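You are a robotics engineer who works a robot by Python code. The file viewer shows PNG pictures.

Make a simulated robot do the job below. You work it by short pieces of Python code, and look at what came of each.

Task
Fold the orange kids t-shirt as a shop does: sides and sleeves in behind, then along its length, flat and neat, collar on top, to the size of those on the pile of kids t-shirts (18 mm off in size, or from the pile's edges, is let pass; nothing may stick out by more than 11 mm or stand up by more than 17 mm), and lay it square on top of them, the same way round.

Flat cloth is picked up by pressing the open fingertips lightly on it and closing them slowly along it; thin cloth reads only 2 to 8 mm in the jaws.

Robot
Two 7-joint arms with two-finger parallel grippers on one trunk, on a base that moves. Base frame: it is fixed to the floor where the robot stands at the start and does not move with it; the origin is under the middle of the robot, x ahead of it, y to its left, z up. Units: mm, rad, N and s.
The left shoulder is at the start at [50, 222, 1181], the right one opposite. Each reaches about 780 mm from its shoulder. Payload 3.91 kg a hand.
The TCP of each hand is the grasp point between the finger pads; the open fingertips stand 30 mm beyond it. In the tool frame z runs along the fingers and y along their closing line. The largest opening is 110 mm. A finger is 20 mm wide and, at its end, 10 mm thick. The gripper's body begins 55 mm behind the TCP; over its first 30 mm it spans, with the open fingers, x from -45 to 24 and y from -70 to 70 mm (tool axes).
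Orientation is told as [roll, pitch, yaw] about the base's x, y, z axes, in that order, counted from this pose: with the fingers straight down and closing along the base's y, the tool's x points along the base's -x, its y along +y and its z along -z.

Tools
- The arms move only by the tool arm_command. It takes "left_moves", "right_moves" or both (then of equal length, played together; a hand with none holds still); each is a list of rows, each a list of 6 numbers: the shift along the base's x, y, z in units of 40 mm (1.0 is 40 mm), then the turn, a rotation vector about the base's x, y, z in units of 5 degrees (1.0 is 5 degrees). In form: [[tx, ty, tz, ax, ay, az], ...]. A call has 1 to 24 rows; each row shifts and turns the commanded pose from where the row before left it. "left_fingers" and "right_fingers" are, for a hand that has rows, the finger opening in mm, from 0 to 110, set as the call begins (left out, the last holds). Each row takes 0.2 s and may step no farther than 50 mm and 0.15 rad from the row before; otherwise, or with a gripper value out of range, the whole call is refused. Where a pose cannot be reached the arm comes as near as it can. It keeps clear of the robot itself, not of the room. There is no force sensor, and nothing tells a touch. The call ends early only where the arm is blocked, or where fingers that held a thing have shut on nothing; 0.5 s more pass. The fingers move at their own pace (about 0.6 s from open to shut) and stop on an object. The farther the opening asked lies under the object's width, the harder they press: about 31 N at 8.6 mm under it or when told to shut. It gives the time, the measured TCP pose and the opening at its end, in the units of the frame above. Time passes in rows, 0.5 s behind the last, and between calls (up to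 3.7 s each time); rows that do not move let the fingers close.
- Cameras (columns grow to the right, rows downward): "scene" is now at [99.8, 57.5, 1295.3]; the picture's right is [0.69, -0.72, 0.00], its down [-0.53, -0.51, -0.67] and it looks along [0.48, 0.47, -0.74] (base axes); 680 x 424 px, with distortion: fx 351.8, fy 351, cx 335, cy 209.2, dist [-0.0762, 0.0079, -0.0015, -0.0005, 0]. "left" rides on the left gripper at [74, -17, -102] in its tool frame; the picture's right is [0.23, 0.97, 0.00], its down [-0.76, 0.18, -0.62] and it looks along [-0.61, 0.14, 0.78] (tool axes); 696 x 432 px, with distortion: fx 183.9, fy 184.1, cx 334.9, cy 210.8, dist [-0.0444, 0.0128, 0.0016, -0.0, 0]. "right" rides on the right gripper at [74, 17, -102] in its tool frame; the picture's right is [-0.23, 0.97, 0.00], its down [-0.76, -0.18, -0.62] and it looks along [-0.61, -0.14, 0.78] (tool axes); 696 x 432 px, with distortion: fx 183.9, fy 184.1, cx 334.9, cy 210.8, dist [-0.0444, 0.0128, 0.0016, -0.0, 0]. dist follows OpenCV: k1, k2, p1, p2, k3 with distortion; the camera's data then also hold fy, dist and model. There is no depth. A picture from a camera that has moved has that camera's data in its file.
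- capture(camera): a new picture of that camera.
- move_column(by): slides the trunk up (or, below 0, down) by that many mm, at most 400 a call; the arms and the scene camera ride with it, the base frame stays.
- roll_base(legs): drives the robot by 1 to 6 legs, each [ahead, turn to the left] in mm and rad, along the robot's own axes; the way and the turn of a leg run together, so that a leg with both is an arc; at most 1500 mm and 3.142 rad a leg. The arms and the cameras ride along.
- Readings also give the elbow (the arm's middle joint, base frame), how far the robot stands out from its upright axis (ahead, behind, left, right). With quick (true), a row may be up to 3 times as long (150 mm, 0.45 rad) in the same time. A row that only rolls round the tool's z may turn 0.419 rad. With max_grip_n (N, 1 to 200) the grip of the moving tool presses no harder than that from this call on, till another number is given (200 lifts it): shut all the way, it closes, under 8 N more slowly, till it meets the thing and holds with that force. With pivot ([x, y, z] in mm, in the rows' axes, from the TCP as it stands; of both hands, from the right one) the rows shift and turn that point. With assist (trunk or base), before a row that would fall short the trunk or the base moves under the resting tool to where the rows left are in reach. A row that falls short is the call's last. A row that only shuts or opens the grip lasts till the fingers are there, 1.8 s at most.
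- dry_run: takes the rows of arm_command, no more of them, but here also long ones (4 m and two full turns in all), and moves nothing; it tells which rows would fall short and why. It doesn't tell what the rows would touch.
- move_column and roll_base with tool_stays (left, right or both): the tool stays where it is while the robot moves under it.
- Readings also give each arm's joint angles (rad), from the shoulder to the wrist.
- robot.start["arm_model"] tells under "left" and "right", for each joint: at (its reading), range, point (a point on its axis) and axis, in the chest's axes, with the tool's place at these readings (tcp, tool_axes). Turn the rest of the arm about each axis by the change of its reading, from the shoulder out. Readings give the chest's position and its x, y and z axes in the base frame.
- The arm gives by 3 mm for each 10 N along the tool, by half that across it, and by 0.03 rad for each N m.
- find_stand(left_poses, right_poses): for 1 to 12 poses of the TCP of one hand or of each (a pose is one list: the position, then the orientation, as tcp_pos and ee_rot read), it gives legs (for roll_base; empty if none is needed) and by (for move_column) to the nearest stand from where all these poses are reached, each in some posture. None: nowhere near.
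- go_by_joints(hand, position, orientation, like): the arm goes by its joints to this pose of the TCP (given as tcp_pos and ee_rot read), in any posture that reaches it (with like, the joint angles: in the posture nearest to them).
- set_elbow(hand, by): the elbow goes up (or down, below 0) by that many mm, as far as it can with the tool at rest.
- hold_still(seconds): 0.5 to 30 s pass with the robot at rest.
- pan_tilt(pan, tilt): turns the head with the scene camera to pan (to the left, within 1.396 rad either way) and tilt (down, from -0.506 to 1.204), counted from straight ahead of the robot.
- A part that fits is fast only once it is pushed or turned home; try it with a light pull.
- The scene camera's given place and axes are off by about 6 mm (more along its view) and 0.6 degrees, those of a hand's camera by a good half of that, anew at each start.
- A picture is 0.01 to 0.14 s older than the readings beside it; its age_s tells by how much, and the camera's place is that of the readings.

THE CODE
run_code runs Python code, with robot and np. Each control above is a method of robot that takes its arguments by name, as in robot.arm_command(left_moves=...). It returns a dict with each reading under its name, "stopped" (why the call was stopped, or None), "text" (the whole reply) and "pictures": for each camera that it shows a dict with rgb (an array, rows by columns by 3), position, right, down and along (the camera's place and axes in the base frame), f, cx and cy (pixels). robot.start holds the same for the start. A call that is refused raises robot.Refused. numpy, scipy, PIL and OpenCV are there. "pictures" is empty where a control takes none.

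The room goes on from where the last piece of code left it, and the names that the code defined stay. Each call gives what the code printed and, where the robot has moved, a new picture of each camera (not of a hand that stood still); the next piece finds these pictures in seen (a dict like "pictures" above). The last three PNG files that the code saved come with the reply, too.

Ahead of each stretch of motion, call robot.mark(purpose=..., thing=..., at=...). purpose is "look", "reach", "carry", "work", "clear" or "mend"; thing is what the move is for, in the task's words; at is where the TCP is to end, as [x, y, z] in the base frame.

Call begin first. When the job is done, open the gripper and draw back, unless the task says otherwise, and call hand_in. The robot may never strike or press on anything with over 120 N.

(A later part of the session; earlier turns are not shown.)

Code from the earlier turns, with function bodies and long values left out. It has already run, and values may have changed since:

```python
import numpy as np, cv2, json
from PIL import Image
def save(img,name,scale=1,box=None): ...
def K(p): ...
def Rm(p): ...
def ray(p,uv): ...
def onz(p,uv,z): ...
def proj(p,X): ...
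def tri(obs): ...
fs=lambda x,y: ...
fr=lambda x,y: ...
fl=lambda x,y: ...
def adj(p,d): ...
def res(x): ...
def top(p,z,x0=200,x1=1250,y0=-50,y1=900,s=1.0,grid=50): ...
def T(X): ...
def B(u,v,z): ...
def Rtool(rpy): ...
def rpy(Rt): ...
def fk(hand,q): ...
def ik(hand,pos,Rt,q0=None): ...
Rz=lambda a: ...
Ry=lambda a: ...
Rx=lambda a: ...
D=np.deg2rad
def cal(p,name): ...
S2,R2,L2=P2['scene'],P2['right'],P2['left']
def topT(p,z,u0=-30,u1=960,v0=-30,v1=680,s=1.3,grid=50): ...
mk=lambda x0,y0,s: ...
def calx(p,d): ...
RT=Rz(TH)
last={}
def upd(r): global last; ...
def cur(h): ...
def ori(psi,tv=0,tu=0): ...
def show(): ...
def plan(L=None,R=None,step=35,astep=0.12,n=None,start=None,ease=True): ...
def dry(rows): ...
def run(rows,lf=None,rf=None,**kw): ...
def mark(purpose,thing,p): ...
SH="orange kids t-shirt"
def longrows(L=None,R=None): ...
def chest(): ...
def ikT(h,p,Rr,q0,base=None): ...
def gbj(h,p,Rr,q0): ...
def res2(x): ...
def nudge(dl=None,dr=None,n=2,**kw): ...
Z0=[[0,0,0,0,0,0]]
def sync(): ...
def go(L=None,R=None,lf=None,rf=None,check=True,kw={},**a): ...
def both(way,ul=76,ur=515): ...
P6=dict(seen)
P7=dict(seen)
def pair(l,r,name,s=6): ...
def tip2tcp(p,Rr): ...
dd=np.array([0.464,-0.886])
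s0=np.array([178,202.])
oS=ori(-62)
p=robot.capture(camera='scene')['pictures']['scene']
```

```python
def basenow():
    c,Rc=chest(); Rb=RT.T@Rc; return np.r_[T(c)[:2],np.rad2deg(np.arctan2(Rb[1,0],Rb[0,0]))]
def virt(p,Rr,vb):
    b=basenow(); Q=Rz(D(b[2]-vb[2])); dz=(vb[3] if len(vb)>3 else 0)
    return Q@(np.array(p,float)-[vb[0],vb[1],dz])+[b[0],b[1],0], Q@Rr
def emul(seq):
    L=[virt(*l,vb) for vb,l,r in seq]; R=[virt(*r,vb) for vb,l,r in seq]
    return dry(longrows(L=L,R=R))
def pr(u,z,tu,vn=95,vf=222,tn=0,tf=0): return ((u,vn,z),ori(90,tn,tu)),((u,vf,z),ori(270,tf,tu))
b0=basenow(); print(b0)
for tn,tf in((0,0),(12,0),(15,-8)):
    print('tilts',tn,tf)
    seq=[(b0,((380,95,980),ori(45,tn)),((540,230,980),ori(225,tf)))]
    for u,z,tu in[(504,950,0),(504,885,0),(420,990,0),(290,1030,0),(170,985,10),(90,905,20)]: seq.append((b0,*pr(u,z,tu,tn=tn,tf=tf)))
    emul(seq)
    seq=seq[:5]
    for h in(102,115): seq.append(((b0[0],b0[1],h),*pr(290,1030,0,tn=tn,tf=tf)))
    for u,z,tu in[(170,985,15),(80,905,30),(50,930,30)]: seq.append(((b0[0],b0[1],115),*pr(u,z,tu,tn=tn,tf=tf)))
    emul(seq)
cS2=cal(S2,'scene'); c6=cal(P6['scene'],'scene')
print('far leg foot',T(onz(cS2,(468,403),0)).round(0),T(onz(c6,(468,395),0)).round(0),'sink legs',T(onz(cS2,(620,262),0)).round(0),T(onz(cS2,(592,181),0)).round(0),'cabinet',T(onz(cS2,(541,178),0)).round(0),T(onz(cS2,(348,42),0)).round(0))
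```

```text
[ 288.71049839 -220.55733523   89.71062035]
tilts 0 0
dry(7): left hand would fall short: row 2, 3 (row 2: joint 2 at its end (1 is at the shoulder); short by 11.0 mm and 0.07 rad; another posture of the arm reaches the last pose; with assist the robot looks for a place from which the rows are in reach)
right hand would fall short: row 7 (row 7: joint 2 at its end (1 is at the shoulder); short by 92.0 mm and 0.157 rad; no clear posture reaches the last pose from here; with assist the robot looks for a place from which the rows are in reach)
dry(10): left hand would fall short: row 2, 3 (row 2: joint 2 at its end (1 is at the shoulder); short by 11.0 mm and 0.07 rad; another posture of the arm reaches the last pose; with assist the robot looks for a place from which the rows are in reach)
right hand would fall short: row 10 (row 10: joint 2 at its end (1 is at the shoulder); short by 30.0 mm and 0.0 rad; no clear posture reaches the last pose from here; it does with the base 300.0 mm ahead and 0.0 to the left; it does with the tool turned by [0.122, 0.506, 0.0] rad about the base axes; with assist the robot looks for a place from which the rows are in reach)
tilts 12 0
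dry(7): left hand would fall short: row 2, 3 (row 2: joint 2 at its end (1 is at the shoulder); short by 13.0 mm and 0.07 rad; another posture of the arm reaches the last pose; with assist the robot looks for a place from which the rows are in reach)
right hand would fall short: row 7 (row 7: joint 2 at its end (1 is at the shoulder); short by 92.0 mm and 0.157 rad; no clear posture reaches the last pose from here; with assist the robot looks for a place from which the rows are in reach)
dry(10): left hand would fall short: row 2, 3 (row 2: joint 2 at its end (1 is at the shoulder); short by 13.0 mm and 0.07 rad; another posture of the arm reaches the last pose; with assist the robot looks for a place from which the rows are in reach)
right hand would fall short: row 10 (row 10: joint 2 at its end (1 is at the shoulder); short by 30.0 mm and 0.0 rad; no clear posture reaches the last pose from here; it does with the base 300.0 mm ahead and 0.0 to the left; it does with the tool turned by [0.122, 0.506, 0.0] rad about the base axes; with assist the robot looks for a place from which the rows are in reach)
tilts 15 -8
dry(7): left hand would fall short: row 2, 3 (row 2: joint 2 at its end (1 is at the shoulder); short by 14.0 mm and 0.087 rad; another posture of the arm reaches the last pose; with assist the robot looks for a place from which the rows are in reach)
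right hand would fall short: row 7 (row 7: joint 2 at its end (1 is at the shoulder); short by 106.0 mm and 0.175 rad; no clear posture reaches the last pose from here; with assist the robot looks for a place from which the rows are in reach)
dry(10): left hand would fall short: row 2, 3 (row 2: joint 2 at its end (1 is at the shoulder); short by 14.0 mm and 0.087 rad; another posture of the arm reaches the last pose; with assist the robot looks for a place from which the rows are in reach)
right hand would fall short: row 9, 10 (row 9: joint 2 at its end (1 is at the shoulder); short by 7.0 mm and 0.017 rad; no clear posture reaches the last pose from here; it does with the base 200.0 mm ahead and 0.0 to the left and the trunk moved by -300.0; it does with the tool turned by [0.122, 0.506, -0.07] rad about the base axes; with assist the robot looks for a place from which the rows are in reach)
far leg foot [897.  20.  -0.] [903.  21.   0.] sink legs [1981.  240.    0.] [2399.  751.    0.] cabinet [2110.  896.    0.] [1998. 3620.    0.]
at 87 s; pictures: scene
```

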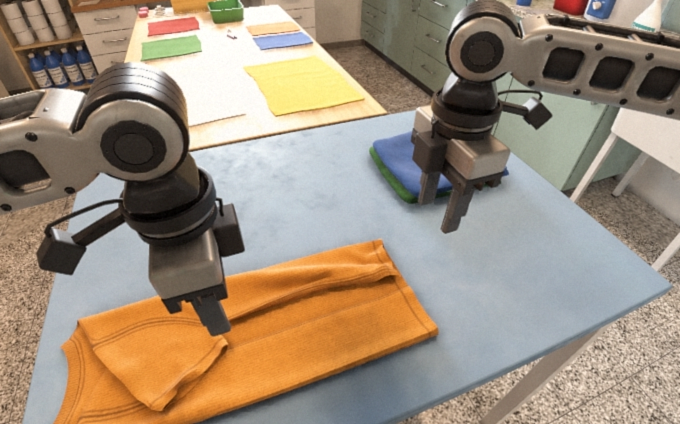

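```python
def segd(a,b,c,d):
    s=np.linspace(0,1,21)[:,None]; P=a+(b-a)*s; Q=c+(d-c)*s
    return np.linalg.norm(P[:,None]-Q[None],axis=2).min()
def armpts(h,q,base):
    c,Rc=B(base[0],base[1],base[3] if len(base)>3 else 1181),RT@Rz(D(base[2]))
    p,Rr,P=fk(h,q); f=lambda X:T(c+Rc@X)
    return dict(el=f(P[4]),wr=f(P[5]),tcp=f(p),cam=f(p+Rr@np.array([80,0,-105])),sh=f(P[1]),e0=f(P[3]))
QL=[1.4,.4,-1.6,1.4,1.5,-1.4,1.5]; QR=[1.4,.6,-1.6,1.4,1.5,-1.4,-2.0]
def evalst(base,l,r,ql=QL,qr=QR):
    q1,e1,_=ikT('left',*l,ql,base=base); q2,e2,_=ikT('right',*r,qr,base=base)
    a,b=armpts('left',q1,base),armpts('right',q2,base)
    d1=segd(b['el'],b['wr'],a['wr'],a['tcp']); d2=segd(a['el'],a['wr'],b['wr'],b['tcp']); d3=segd(a['el'],a['wr'],b['el'],b['wr'])
    return 'e %.0f %.0f  d %.0f %.0f %.0f  qL %s qR %s'%(e1,e2,d1,d2,d3,q1.round(2),q2.round(2))
for h in (75,80,85,90): print('start',h,evalst((289,-221,h),*pr(504,885,0,tn=12)))
for h in (110,115,120,125,130): print('end',h,evalst((289,-221,h),*pr(75,905,25,tn=12)))
for h in (85,100,120): print('mid',h,evalst((289,-221,h),*pr(290,1030,0,tn=12)))
ims=[np.array(Image.fromarray(P7['right']['rgb']).crop((400,30,696,330)).resize((888,900),Image.LANCZOS)),np.array(Image.fromarray(P7['left']['rgb']).crop((0,30,296,330)).resize((888,900),Image.LANCZOS))]
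Image.fromarray(np.hstack(ims)).save('a.png')
```

```text
start 75 e 0 0  d 120 156 120  qL [ 1.38 -0.19 -1.75  1.46  1.2  -1.48  1.96] qR [ 1.4   0.43 -1.67  1.45  1.43 -1.39 -2.36]
start 80 e 0 0  d 127 159 127  qL [ 1.37 -0.28 -1.76  1.38  1.21 -1.47  1.89] qR [ 1.39  0.56 -1.67  1.56  1.42 -1.38 -2.3 ]
start 85 e 0 0  d 132 163 132  qL [ 1.37 -0.38 -1.77  1.29  1.22 -1.45  1.82] qR [ 1.39  0.7  -1.67  1.65  1.41 -1.37 -2.25]
start 90 e 14 0  d 146 167 147  qL [ 1.12 -0.38 -1.57  1.31  0.91 -1.6   1.67] qR [ 1.38  0.83 -1.67  1.75  1.4  -1.36 -2.21]
end 110 e 0 10  d 149 158 153  qL [ 1.25  0.88 -1.59  2.07  1.43 -0.98  0.75] qR [ 1.35 -0.38 -1.57  0.49  1.26 -1.81 -1.92]
end 115 e 0 0  d 153 163 157  qL [ 1.25  0.76 -1.57  1.99  1.46 -1.02  0.7 ] qR [ 1.41 -0.28 -1.72  0.58  1.46 -1.8  -1.84]
end 120 e 0 0  d 158 163 162  qL [ 1.25  0.64 -1.55  1.9   1.48 -1.05  0.64] qR [ 1.42 -0.09 -1.72  0.81  1.5  -1.8  -1.71]
end 125 e 0 0  d 160 163 163  qL [ 1.25  0.52 -1.54  1.82  1.5  -1.08  0.58] qR [ 1.43  0.08 -1.72  0.98  1.53 -1.8  -1.61]
end 130 e 0 0  d 161 163 163  qL [ 1.25  0.4  -1.54  1.73  1.52 -1.12  0.52] qR [ 1.44  0.23 -1.72  1.13  1.55 -1.79 -1.53]
mid 85 e 0 0  d 154 156 156  qL [ 1.68  0.35 -1.53  2.19  1.5  -1.65  1.93] qR [ 1.63  0.11 -1.52  1.41  1.62 -1.64 -1.92]
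mid 100 e 0 0  d 161 165 164  qL [ 1.67  0.09 -1.53  1.99  1.48 -1.61  1.72] qR [ 1.63  0.48 -1.52  1.71  1.64 -1.64 -1.73]
mid 120 e 0 0  d 164 167 167  qL [ 1.67 -0.23 -1.52  1.74  1.46 -1.56  1.45] qR [ 1.62  1.01 -1.5   2.06  1.65 -1.66 -1.56]
at 87 s; pictures: a.png
```

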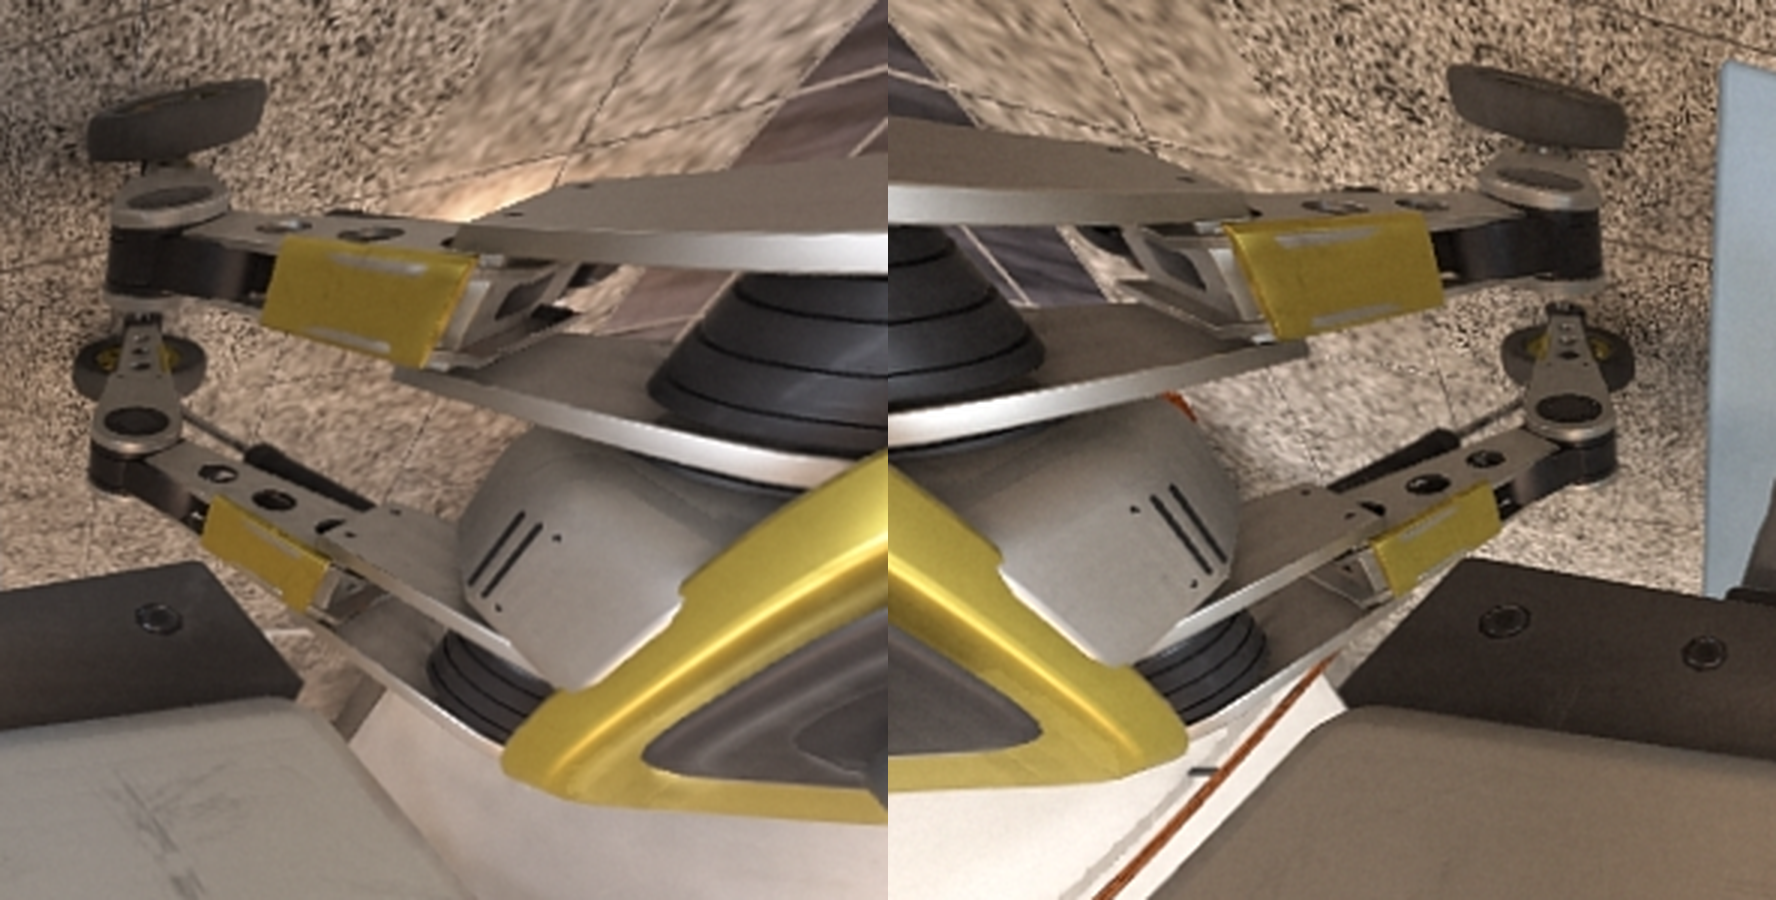

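```python
cR7,cL7=cal(P7['right'],'right'),cal(P7['left'],'left')
fR=mk(400,30,3); fL=mk(-296,30,3)
for k,(a,b) in {'yel lo out':((285,238),(1502,522)),'yel hi out':((475,262),(1395,598)),'yel hi in':((428,368),(1372,542)),'knee':((108,240),(1612,470)),'inner plate tip':((396,375),(1378,505)),'wheel front':((88,135),(1634,368))}.items():
    X,e=tri([(cR7,fR(*a)),(cL7,fL(*b))]); t=T(X); print(k,'ahead %.0f right %.0f z %.0f'%(t[1]+341.7,t[0]-287.4,t[2]),e)
# silhouette of the right hip plate's outer front edge, seen by the left camera, put on the plane of the plate
for uv in [(1400,603),(1340,650),(1270,700),(1210,735)]:
    o,d=ray(cL7,fL(*uv)); o=T(o); d=RT.T@d
    for lat in (170,200):
        X=o+d*(287.4+lat-o[0])/d[0]; print(uv,lat,'ahead %.0f z %.0f'%(X[1]+341.7,X[2]),end=' | ')
    print()
```

```text
yel lo out ahead 79 right 149 z 589 [2.4, 2.4]
yel hi out ahead 43 right 151 z 708 [0.8, 0.8]
yel hi in ahead 42 right 86 z 707 [2.6, 2.6]
knee ahead 163 right 142 z 470 [3.4, 3.4]
inner plate tip ahead 36 right 68 z 680 [2.5, 2.5]
wheel front ahead 71 right 189 z 66 [1.1, 1.1]
(1400, 603) 170 ahead 36 z 696 | (1400, 603) 200 ahead 13 z 671 | 
(1340, 650) 170 ahead 21 z 754 | (1340, 650) 200 ahead -2 z 733 | 
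(1270, 700) 170 ahead 5 z 806 | (1270, 700) 200 ahead -19 z 787 | 
(1210, 735) 170 ahead -10 z 837 | (1210, 735) 200 ahead -36 z 820 |
at 87 s; pictures: none, as the robot has not moved
```

```python
mark("reach",SH,(500,223,885))
upd(robot.roll_base(legs=[[0,float(D(82-basenow()[2]))]])); sync(); show()
oN=lambda tu=0,tn=8: ori(90,tn,tu)
oF=lambda tu=0,tf=0: ori(270,tf,tu)
print(go(L=[((390,100,985),ori(50,5)),((500,97,935),oN())],R=[((555,225,985),ori(225)),((500,223,935),oF())],lf=30,rf=30,step=30)); show()
```

```text
left [317.9 133.8 999.8] z [ 0. -0. -1.] x [-0.99  0.14 -0.  ] w 48.1 q [ 1.54  0.36 -1.51  1.93  1.56 -1.63  0.  ] el [  30.  154. 1173.]
right [ 609.2  128.9 1010.6] z [ 0.  0. -1.] x [ 0.99 -0.13  0.  ] w 45.8 q [ 1.64  1.12 -1.58  2.02  1.62 -1.61 -0.68] el [ 793.  -93. 1189.]
base [ 286.  -223.3] 82.2 chest z 1180.1 t 87.8
dry(18): every row is in reach
True
left [500.1  96.8 935.4] z [-0.    0.14 -0.99] x [-0.   -0.99 -0.14] w 29.9 q [ 1.41 -0.28 -1.61  1.38  1.28 -1.58  1.8 ] el [ 216.  118. 1134.]
right [499.4 222.7 934.7] z [-0. -0. -1.] x [ 0.  1. -0.] w 29.9 q [ 1.48  0.62 -1.63  1.63  1.49 -1.47 -2.26] el [ 707.   25. 1157.]
base [ 286.1 -223.4] 82.2 chest z 1180.4 t 92.0
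at 92 s; pictures: scene, right, left
```

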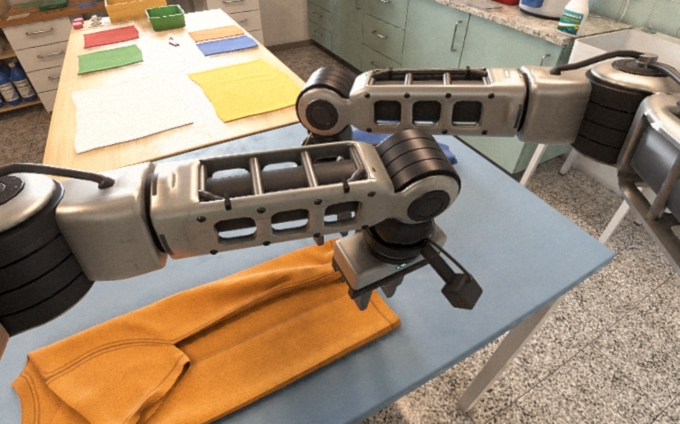

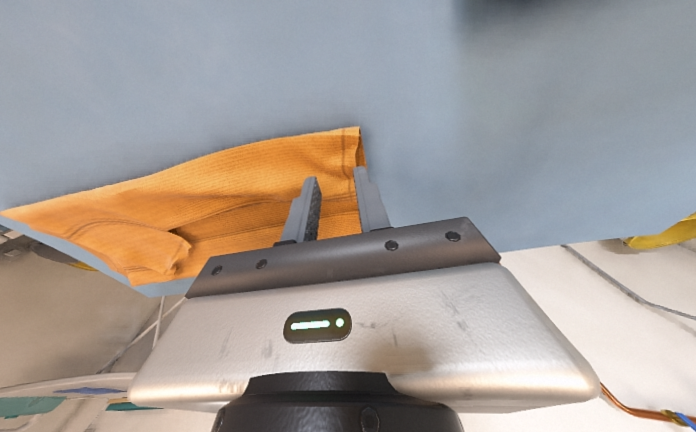

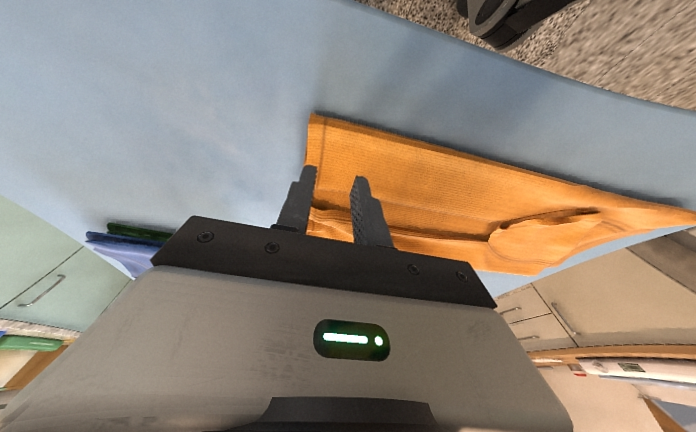

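```python
P9=dict(seen); c={k:cal(v,k) for k,v in seen.items()}
Image.fromarray(np.vstack([topT(c['left'],859,u0=100,u1=560,v0=40,v1=280,s=2.6,grid=20),topT(c['right'],859,u0=100,u1=560,v0=40,v1=280,s=2.6,grid=20)])).save('a.png')
save(seen['right']['rgb'],'b.png',4,(0,110,400,300))
```

```text
at 92 s; pictures: a.png, b.png
```

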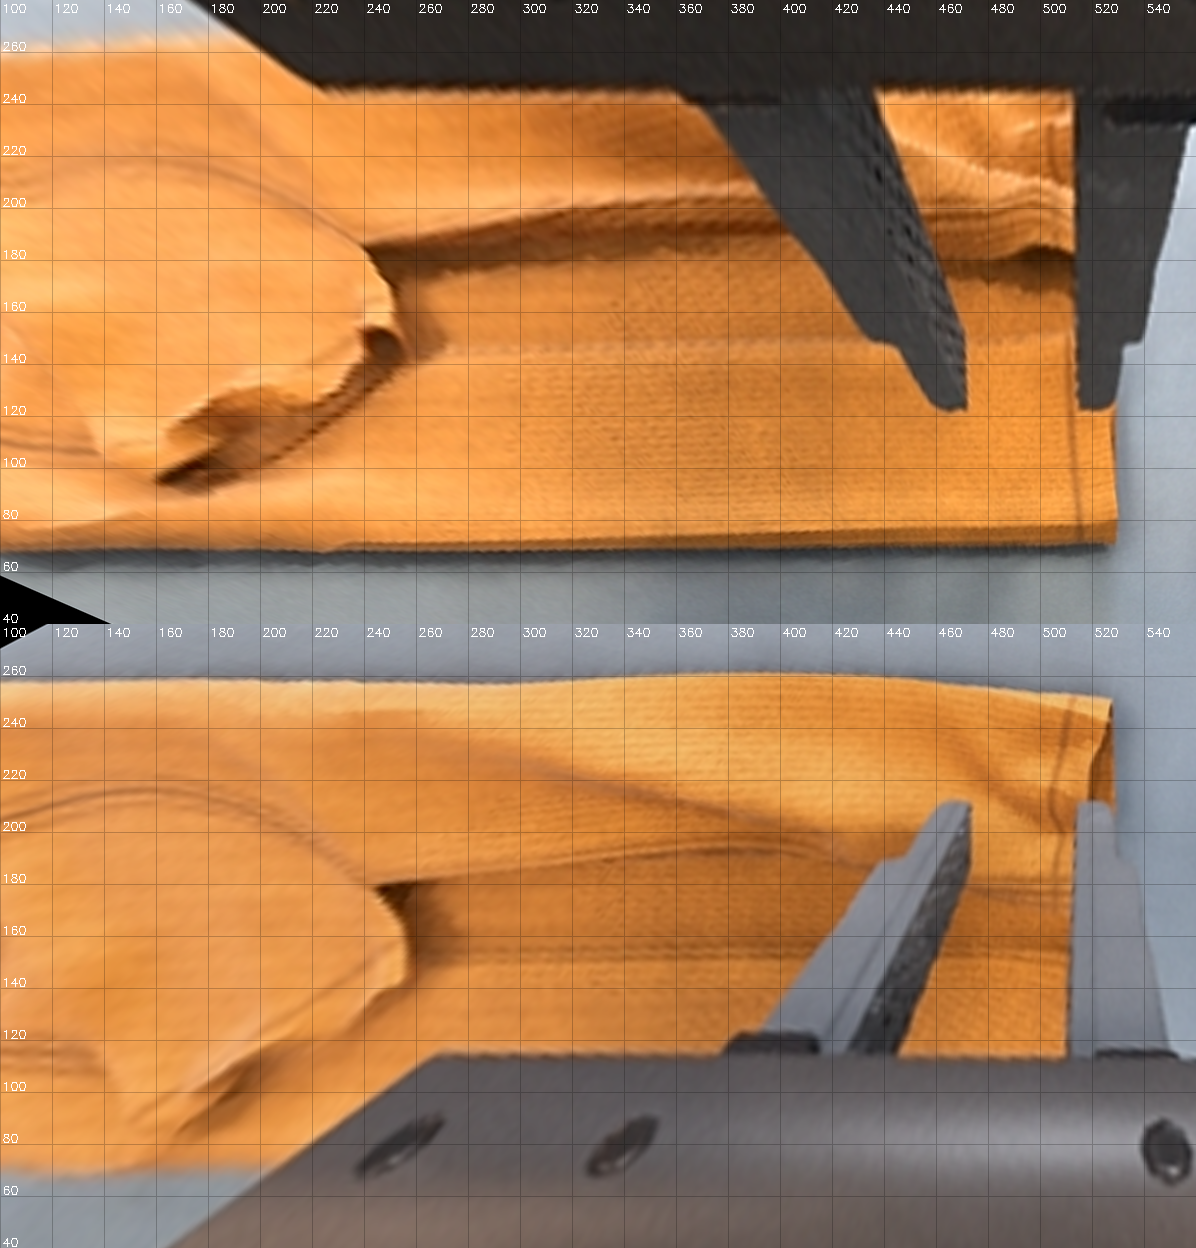

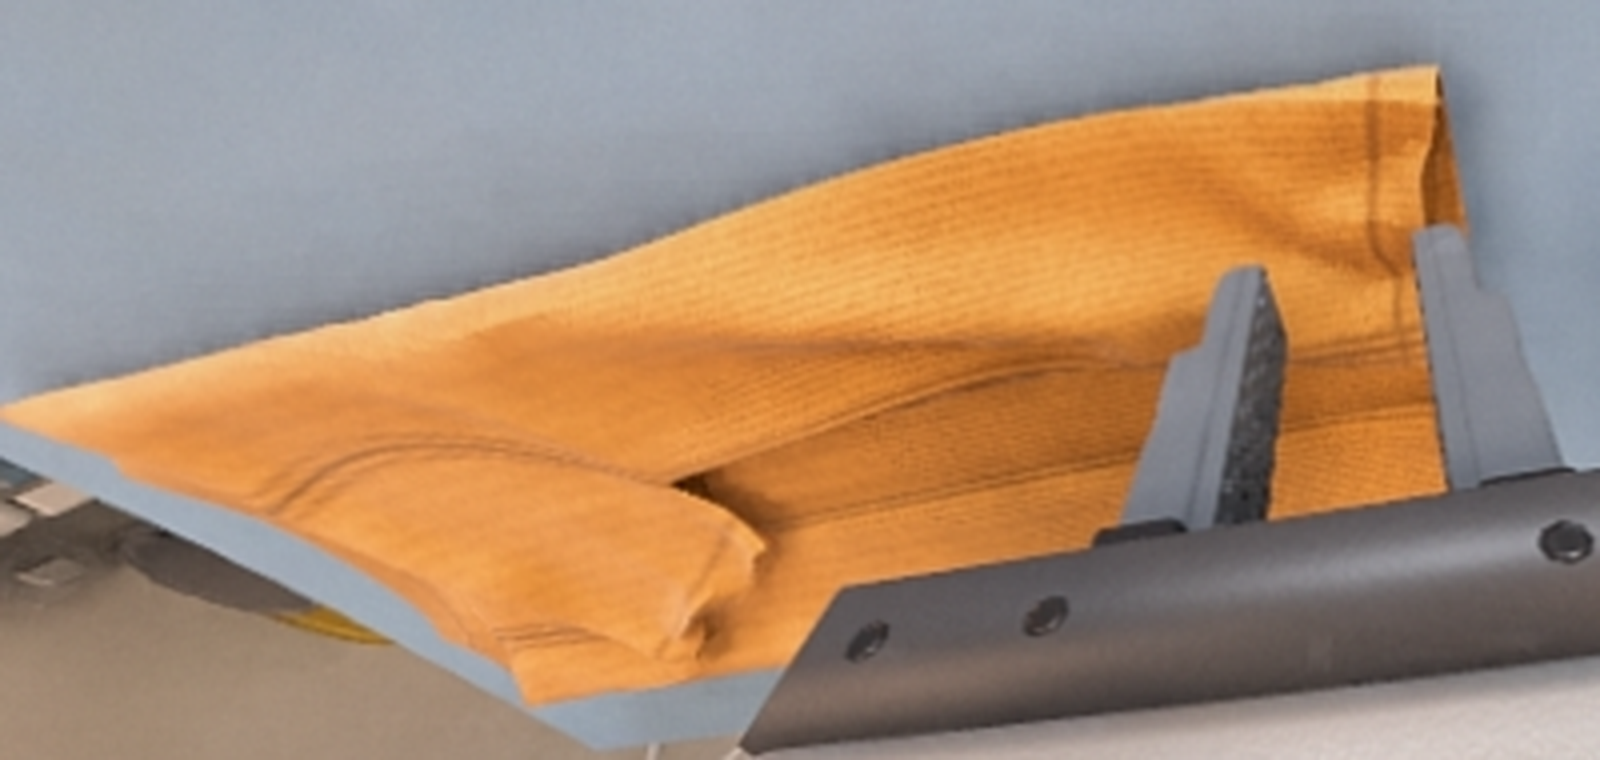

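```python
go(L=[((497,95,883.5),None)],R=[((497,223,882),None)],lf=35,rf=35,step=14); show()
mark("work",SH,(497,223,885))
for w in (22,0):
    upd(robot.arm_command(left_moves=Z0,right_moves=Z0,left_fingers=w,right_fingers=w))
    print(last['left_grip_width'],last['right_grip_width'],cur('left')[0].round(1),cur('right')[0].round(1))
```

```text
dry(5): every row is in reach
left [497.7  95.  885.8] z [-0.    0.14 -0.99] x [-0.   -0.99 -0.14] w 35.0 q [ 1.33 -0.29 -1.71  1.34  1.23 -1.48  1.81] el [ 215.  113. 1112.]
right [497.1 223.  885.1] z [ 0.  0. -1.] x [0. 1. 0.] w 34.7 q [ 1.4   0.6  -1.68  1.59  1.42 -1.37 -2.26] el [ 700.   27. 1135.]
base [ 286.1 -223.4] 82.2 chest z 1180.9 t 93.4
21.4 22.5 [497.5  94.6 885.8] [496.5 223.1 885.1]
6.7 3.9 [497.5  94.7 886.2] [496.8 223.2 885. ]
at 100 s; pictures: scene, right, left
```

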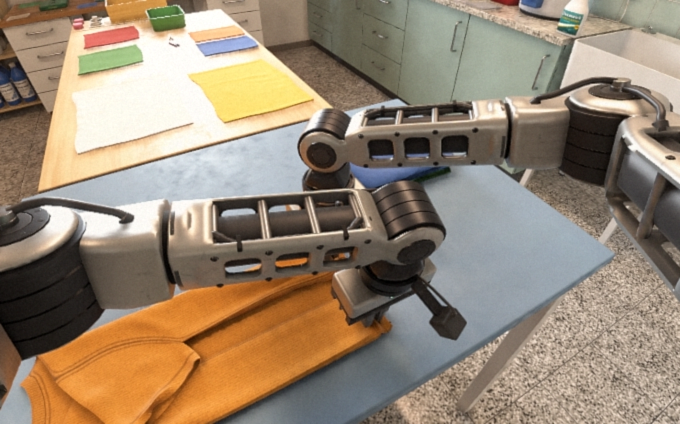

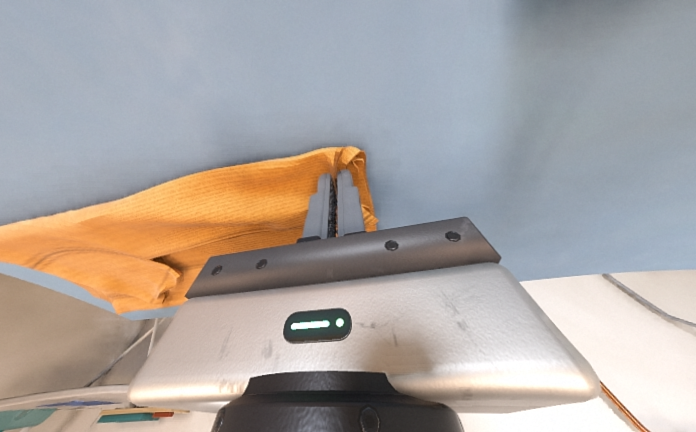

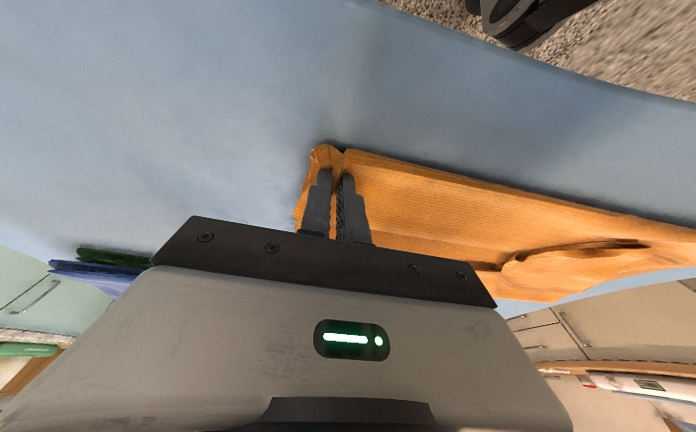

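```python
mark("work",SH,(290,223,1060))
print(go(L=[((488,95,925),oN()),((455,95,985),oN(0,7))],R=[((488,223,925),oF()),((455,223,985),oF())],step=18)); show()
l=robot.capture(camera='left')['pictures']['left']; r_=robot.capture(camera='right')['pictures']['right']
seen_={'left':l,'right':r_}
Image.fromarray(np.vstack([np.array(Image.fromarray(p['rgb']).crop(b).resize((1400,630),Image.LANCZOS)) for p,b in((l,(260,110,660,290)),(r_,(30,110,430,290)))])).save('a.png')
```

```text
dry(8): every row is in reach
True
left [454.7  94.9 985.3] z [-0.    0.13 -0.99] x [-0.   -0.99 -0.13] w 6.7 q [ 1.5  -0.13 -1.53  1.61  1.38 -1.67  1.87] el [ 175.  139. 1159.]
right [454.6 222.5 985.1] z [-0. -0. -1.] x [ 0.  1. -0.] w 3.9 q [ 1.57  0.52 -1.59  1.63  1.58 -1.55 -2.17] el [ 682.   45. 1180.]
base [ 286.1 -223.4] 82.2 chest z 1179.5 t 101.5
at 102 s; pictures: scene, right, left, a.png
```

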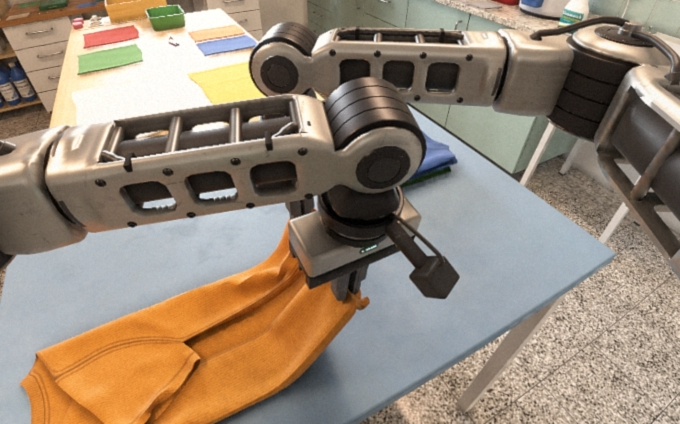

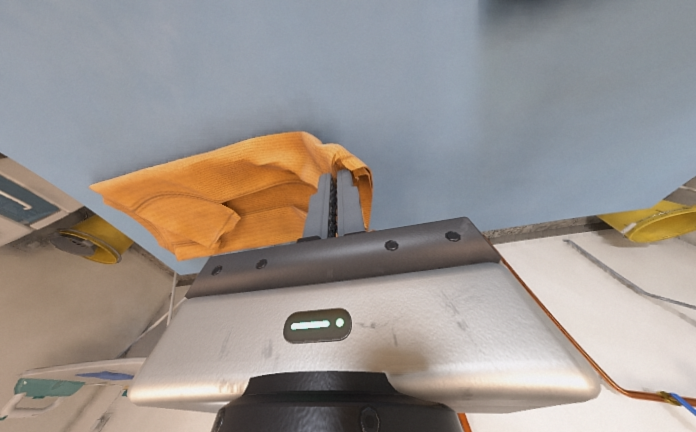

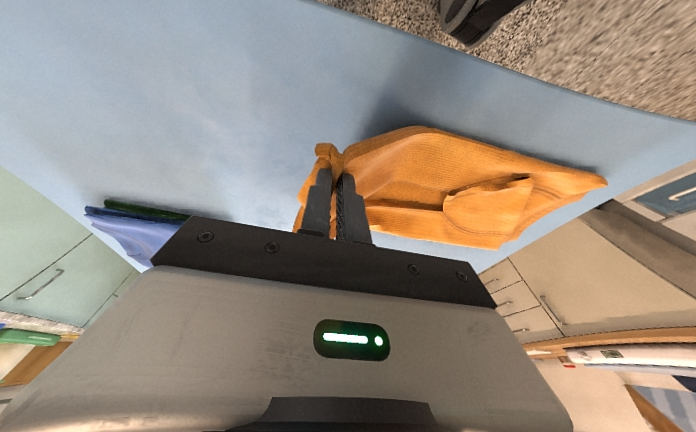

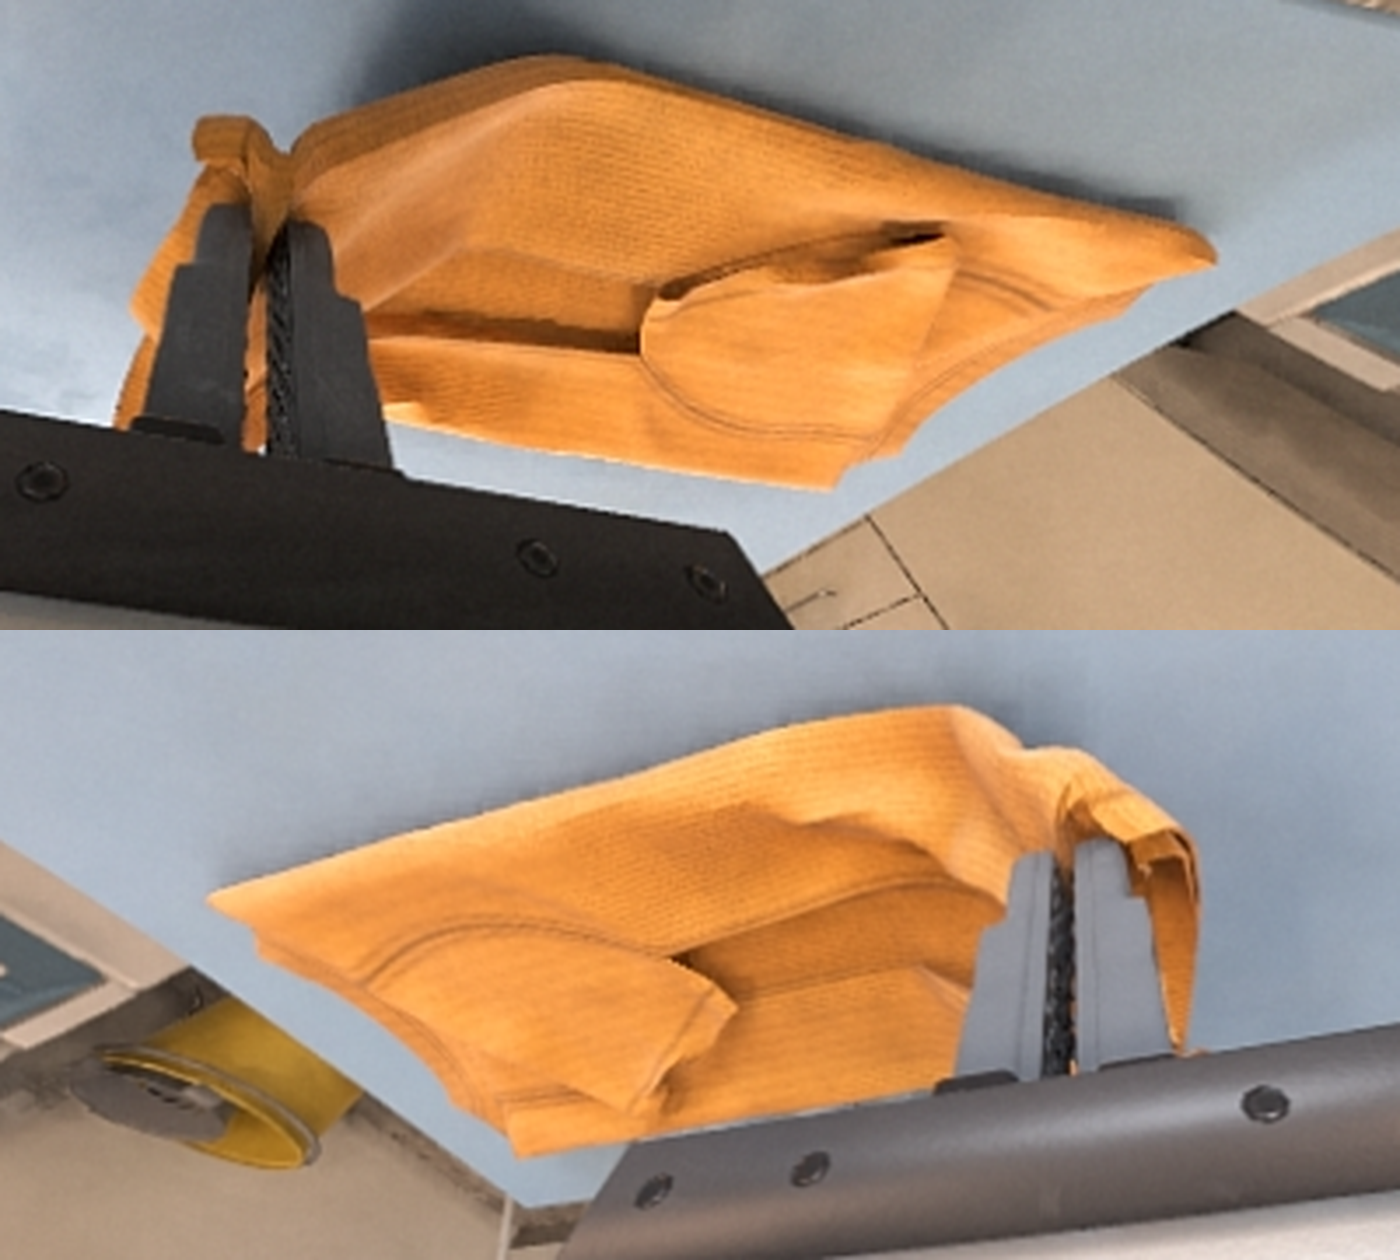

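```python
print(go(L=[((385,95,1033),oN(0,7)),((295,95,1050),oN(0,7))],R=[((385,223,1033),oF()),((295,223,1050),oF())],step=22)); 
upd(robot.roll_base(legs=[[0,float(D(120-basenow()[2]))]],tool_stays='both')); sync(); show()
```

```text
dry(10): every row is in reach
True
left [ 296.7   94.8 1050.2] z [-0.    0.12 -0.99] x [-0.   -0.99 -0.12] w 6.7 q [ 1.65 -0.27 -1.43  1.64  1.53 -1.66  1.38] el [  18.    4. 1204.]
right [ 296.1  221.9 1049.1] z [ 0.  0. -1.] x [0.01 1.   0.  ] w 3.9 q [ 1.69  1.02 -1.5   2.06  1.7  -1.7  -1.56] el [ 581.  202. 1201.]
base [ 289.9 -220.6] 119.6 chest z 1178.8 t 110.0
at 110 s; pictures: scene, right, left
```

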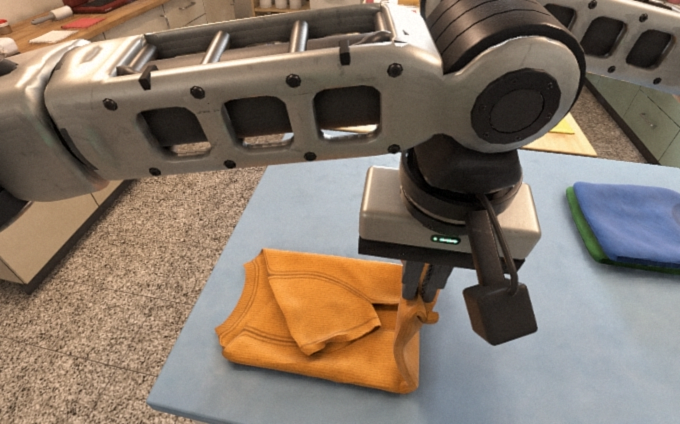

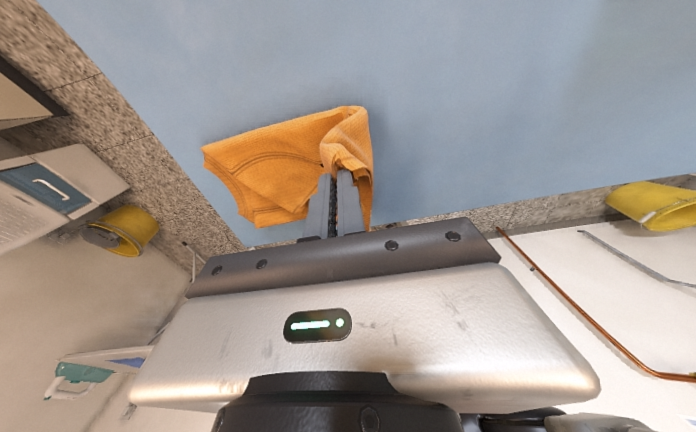

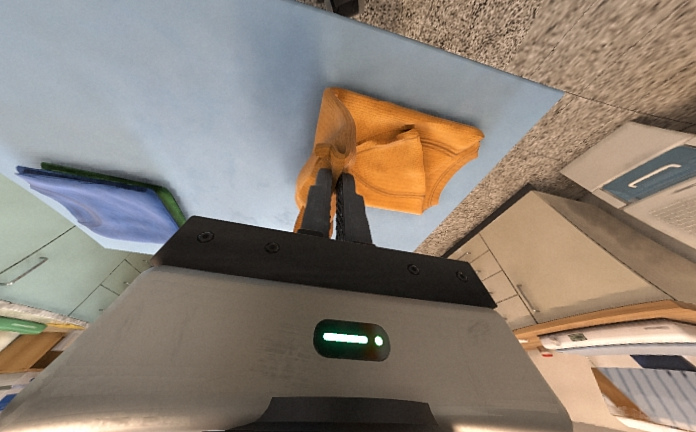

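```python
P10=dict(seen); c={k:cal(v,k) for k,v in seen.items()}
Image.fromarray(np.hstack([topT(c[k],853,u0=0,u1=200,v0=40,v1=290,s=2.6,grid=20) for k in('scene','left','right')])).save('a.png')
save(seen['scene']['rgb'],'b.png',5,(200,230,460,410))
```

```text
at 110 s; pictures: a.png, b.png
```

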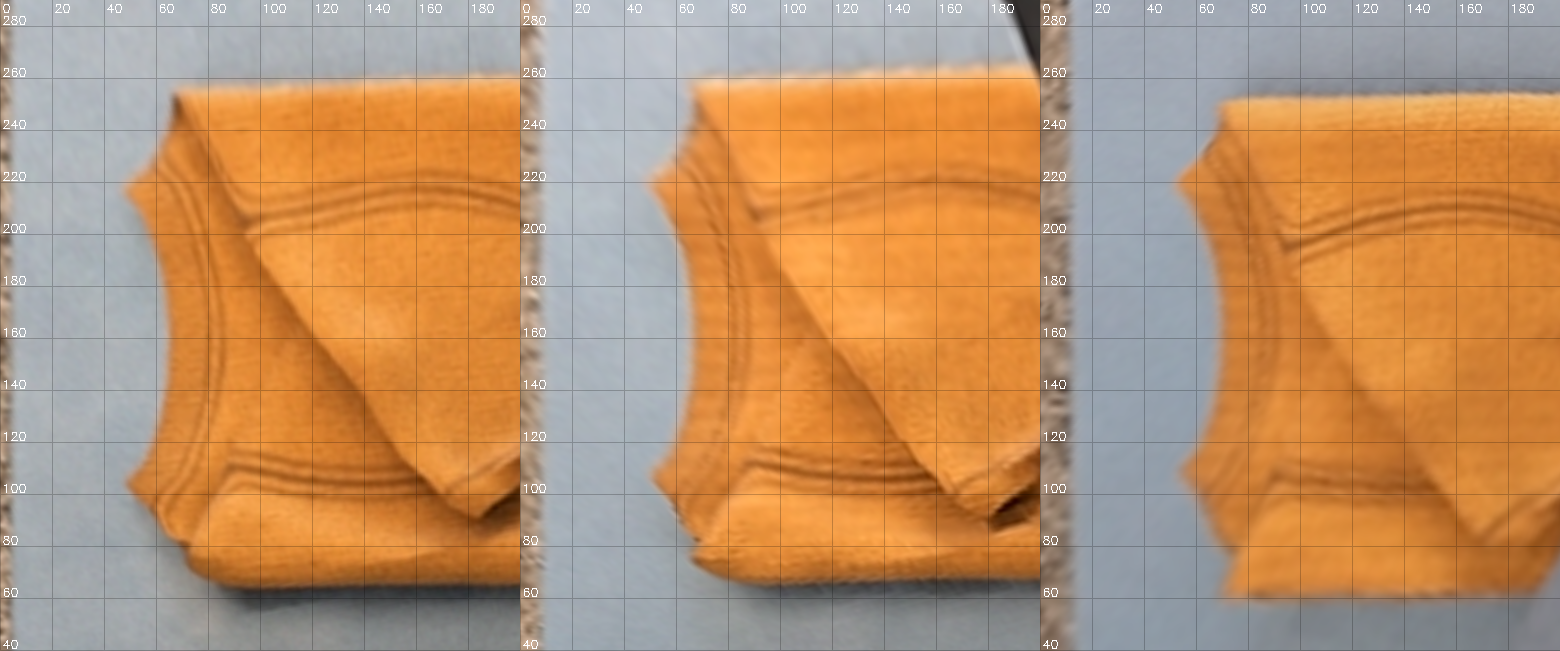

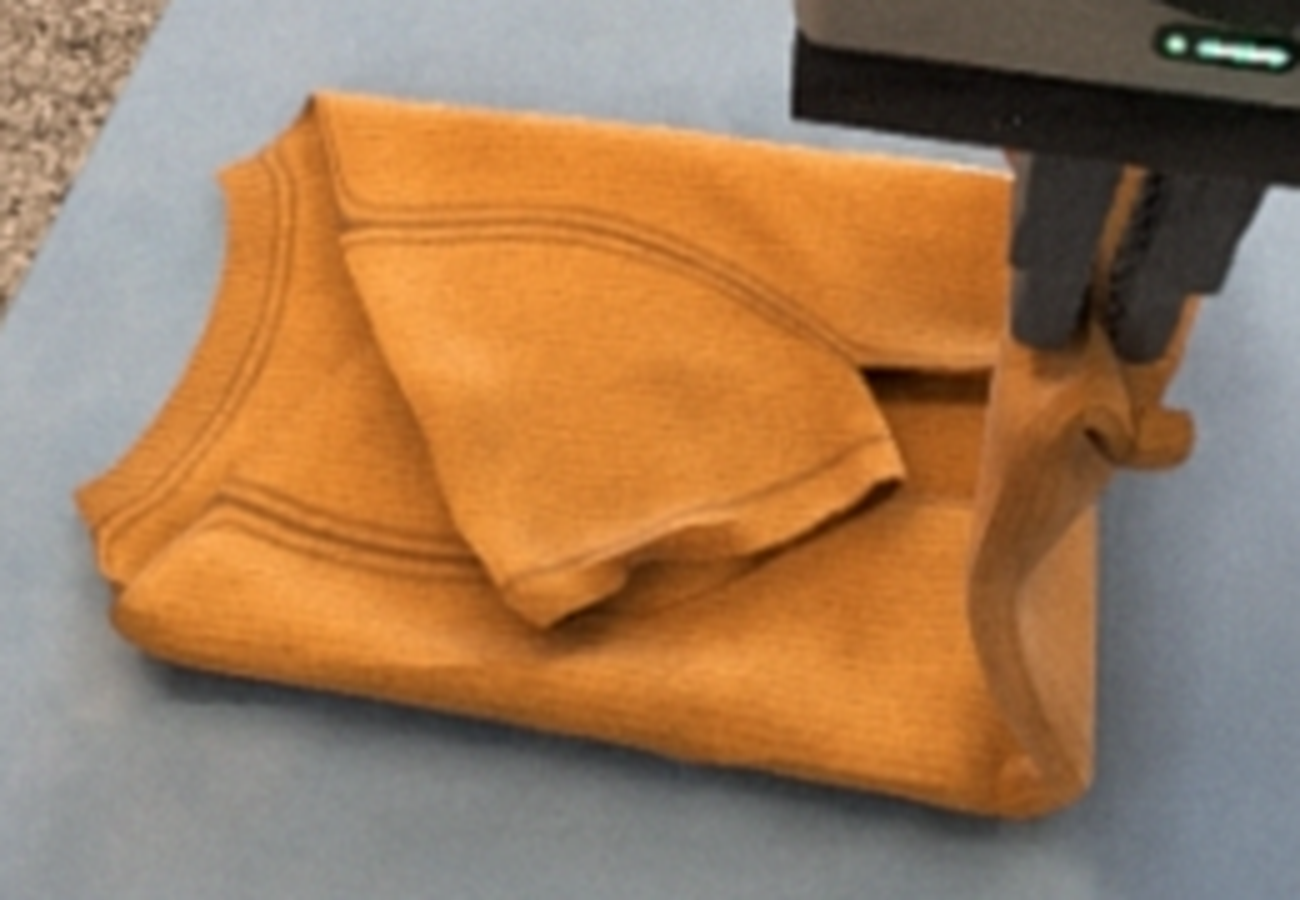

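```python
way=[(205,1022,8),(135,965,20),(90,913,30)]
mark("work",SH,(90,223,913))
print(go(L=[((u,95,z),oN(t,6)) for u,z,t in way],R=[((u,223,z),oF(t)) for u,z,t in way],step=18)); show()
```

```text
dry(17): every row is in reach
True
left [ 90.2  95.8 912.7] z [ 0.5   0.09 -0.86] x [ 0.   -0.99 -0.11] w 6.2 q [ 1.14  0.58 -1.39  1.83  1.57 -1.2   0.6 ] el [-174. -155. 1074.]
right [ 90.6 222.5 913.4] z [ 0.5   0.   -0.87] x [-0.  1.  0.] w 3.9 q [ 1.46 -0.09 -1.78  0.82  1.55 -1.86 -1.71] el [ 271.  164. 1141.]
base [ 289.9 -220.6] 119.6 chest z 1178.7 t 114.0
at 114 s; pictures: scene, right, left
```

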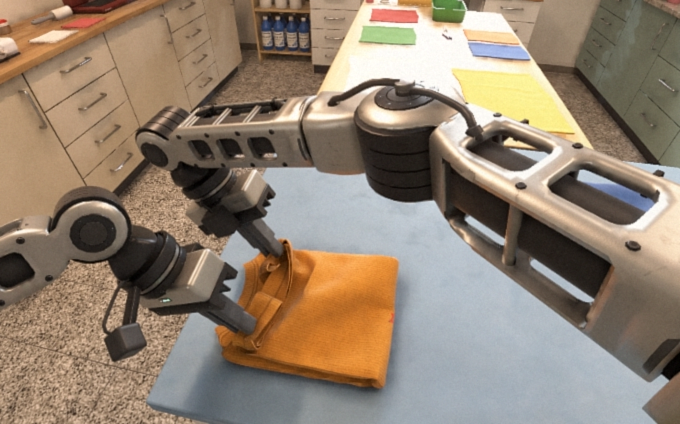

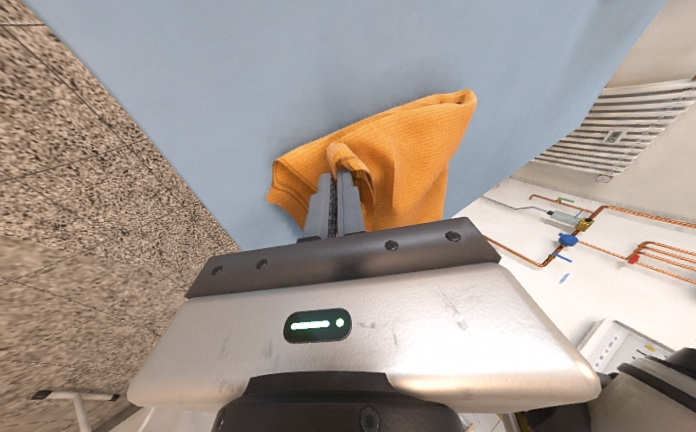

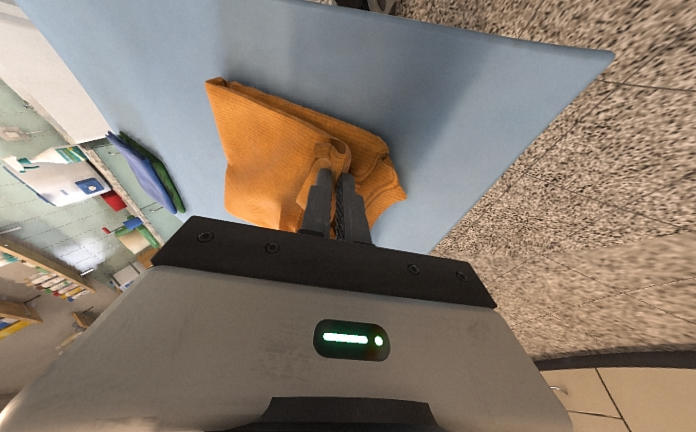

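```python
P11=dict(seen); c={k:cal(v,k) for k,v in seen.items()}
Image.fromarray(np.vstack([np.hstack([topT(c[k],862,u0=20,u1=340,v0=40,v1=290,s=2.4,grid=20) for k in('left','right')]),np.hstack([topT(c['scene'],z,u0=20,u1=340,v0=40,v1=290,s=2.4,grid=20) for z in(853,870)])])).save('a.png')
save(seen['scene']['rgb'],'b.png',6,(190,225,420,400))
pair((190,60,420,250),(255,70,485,260),'c.png',4)
```

```text
at 114 s; pictures: a.png, b.png, c.png
```

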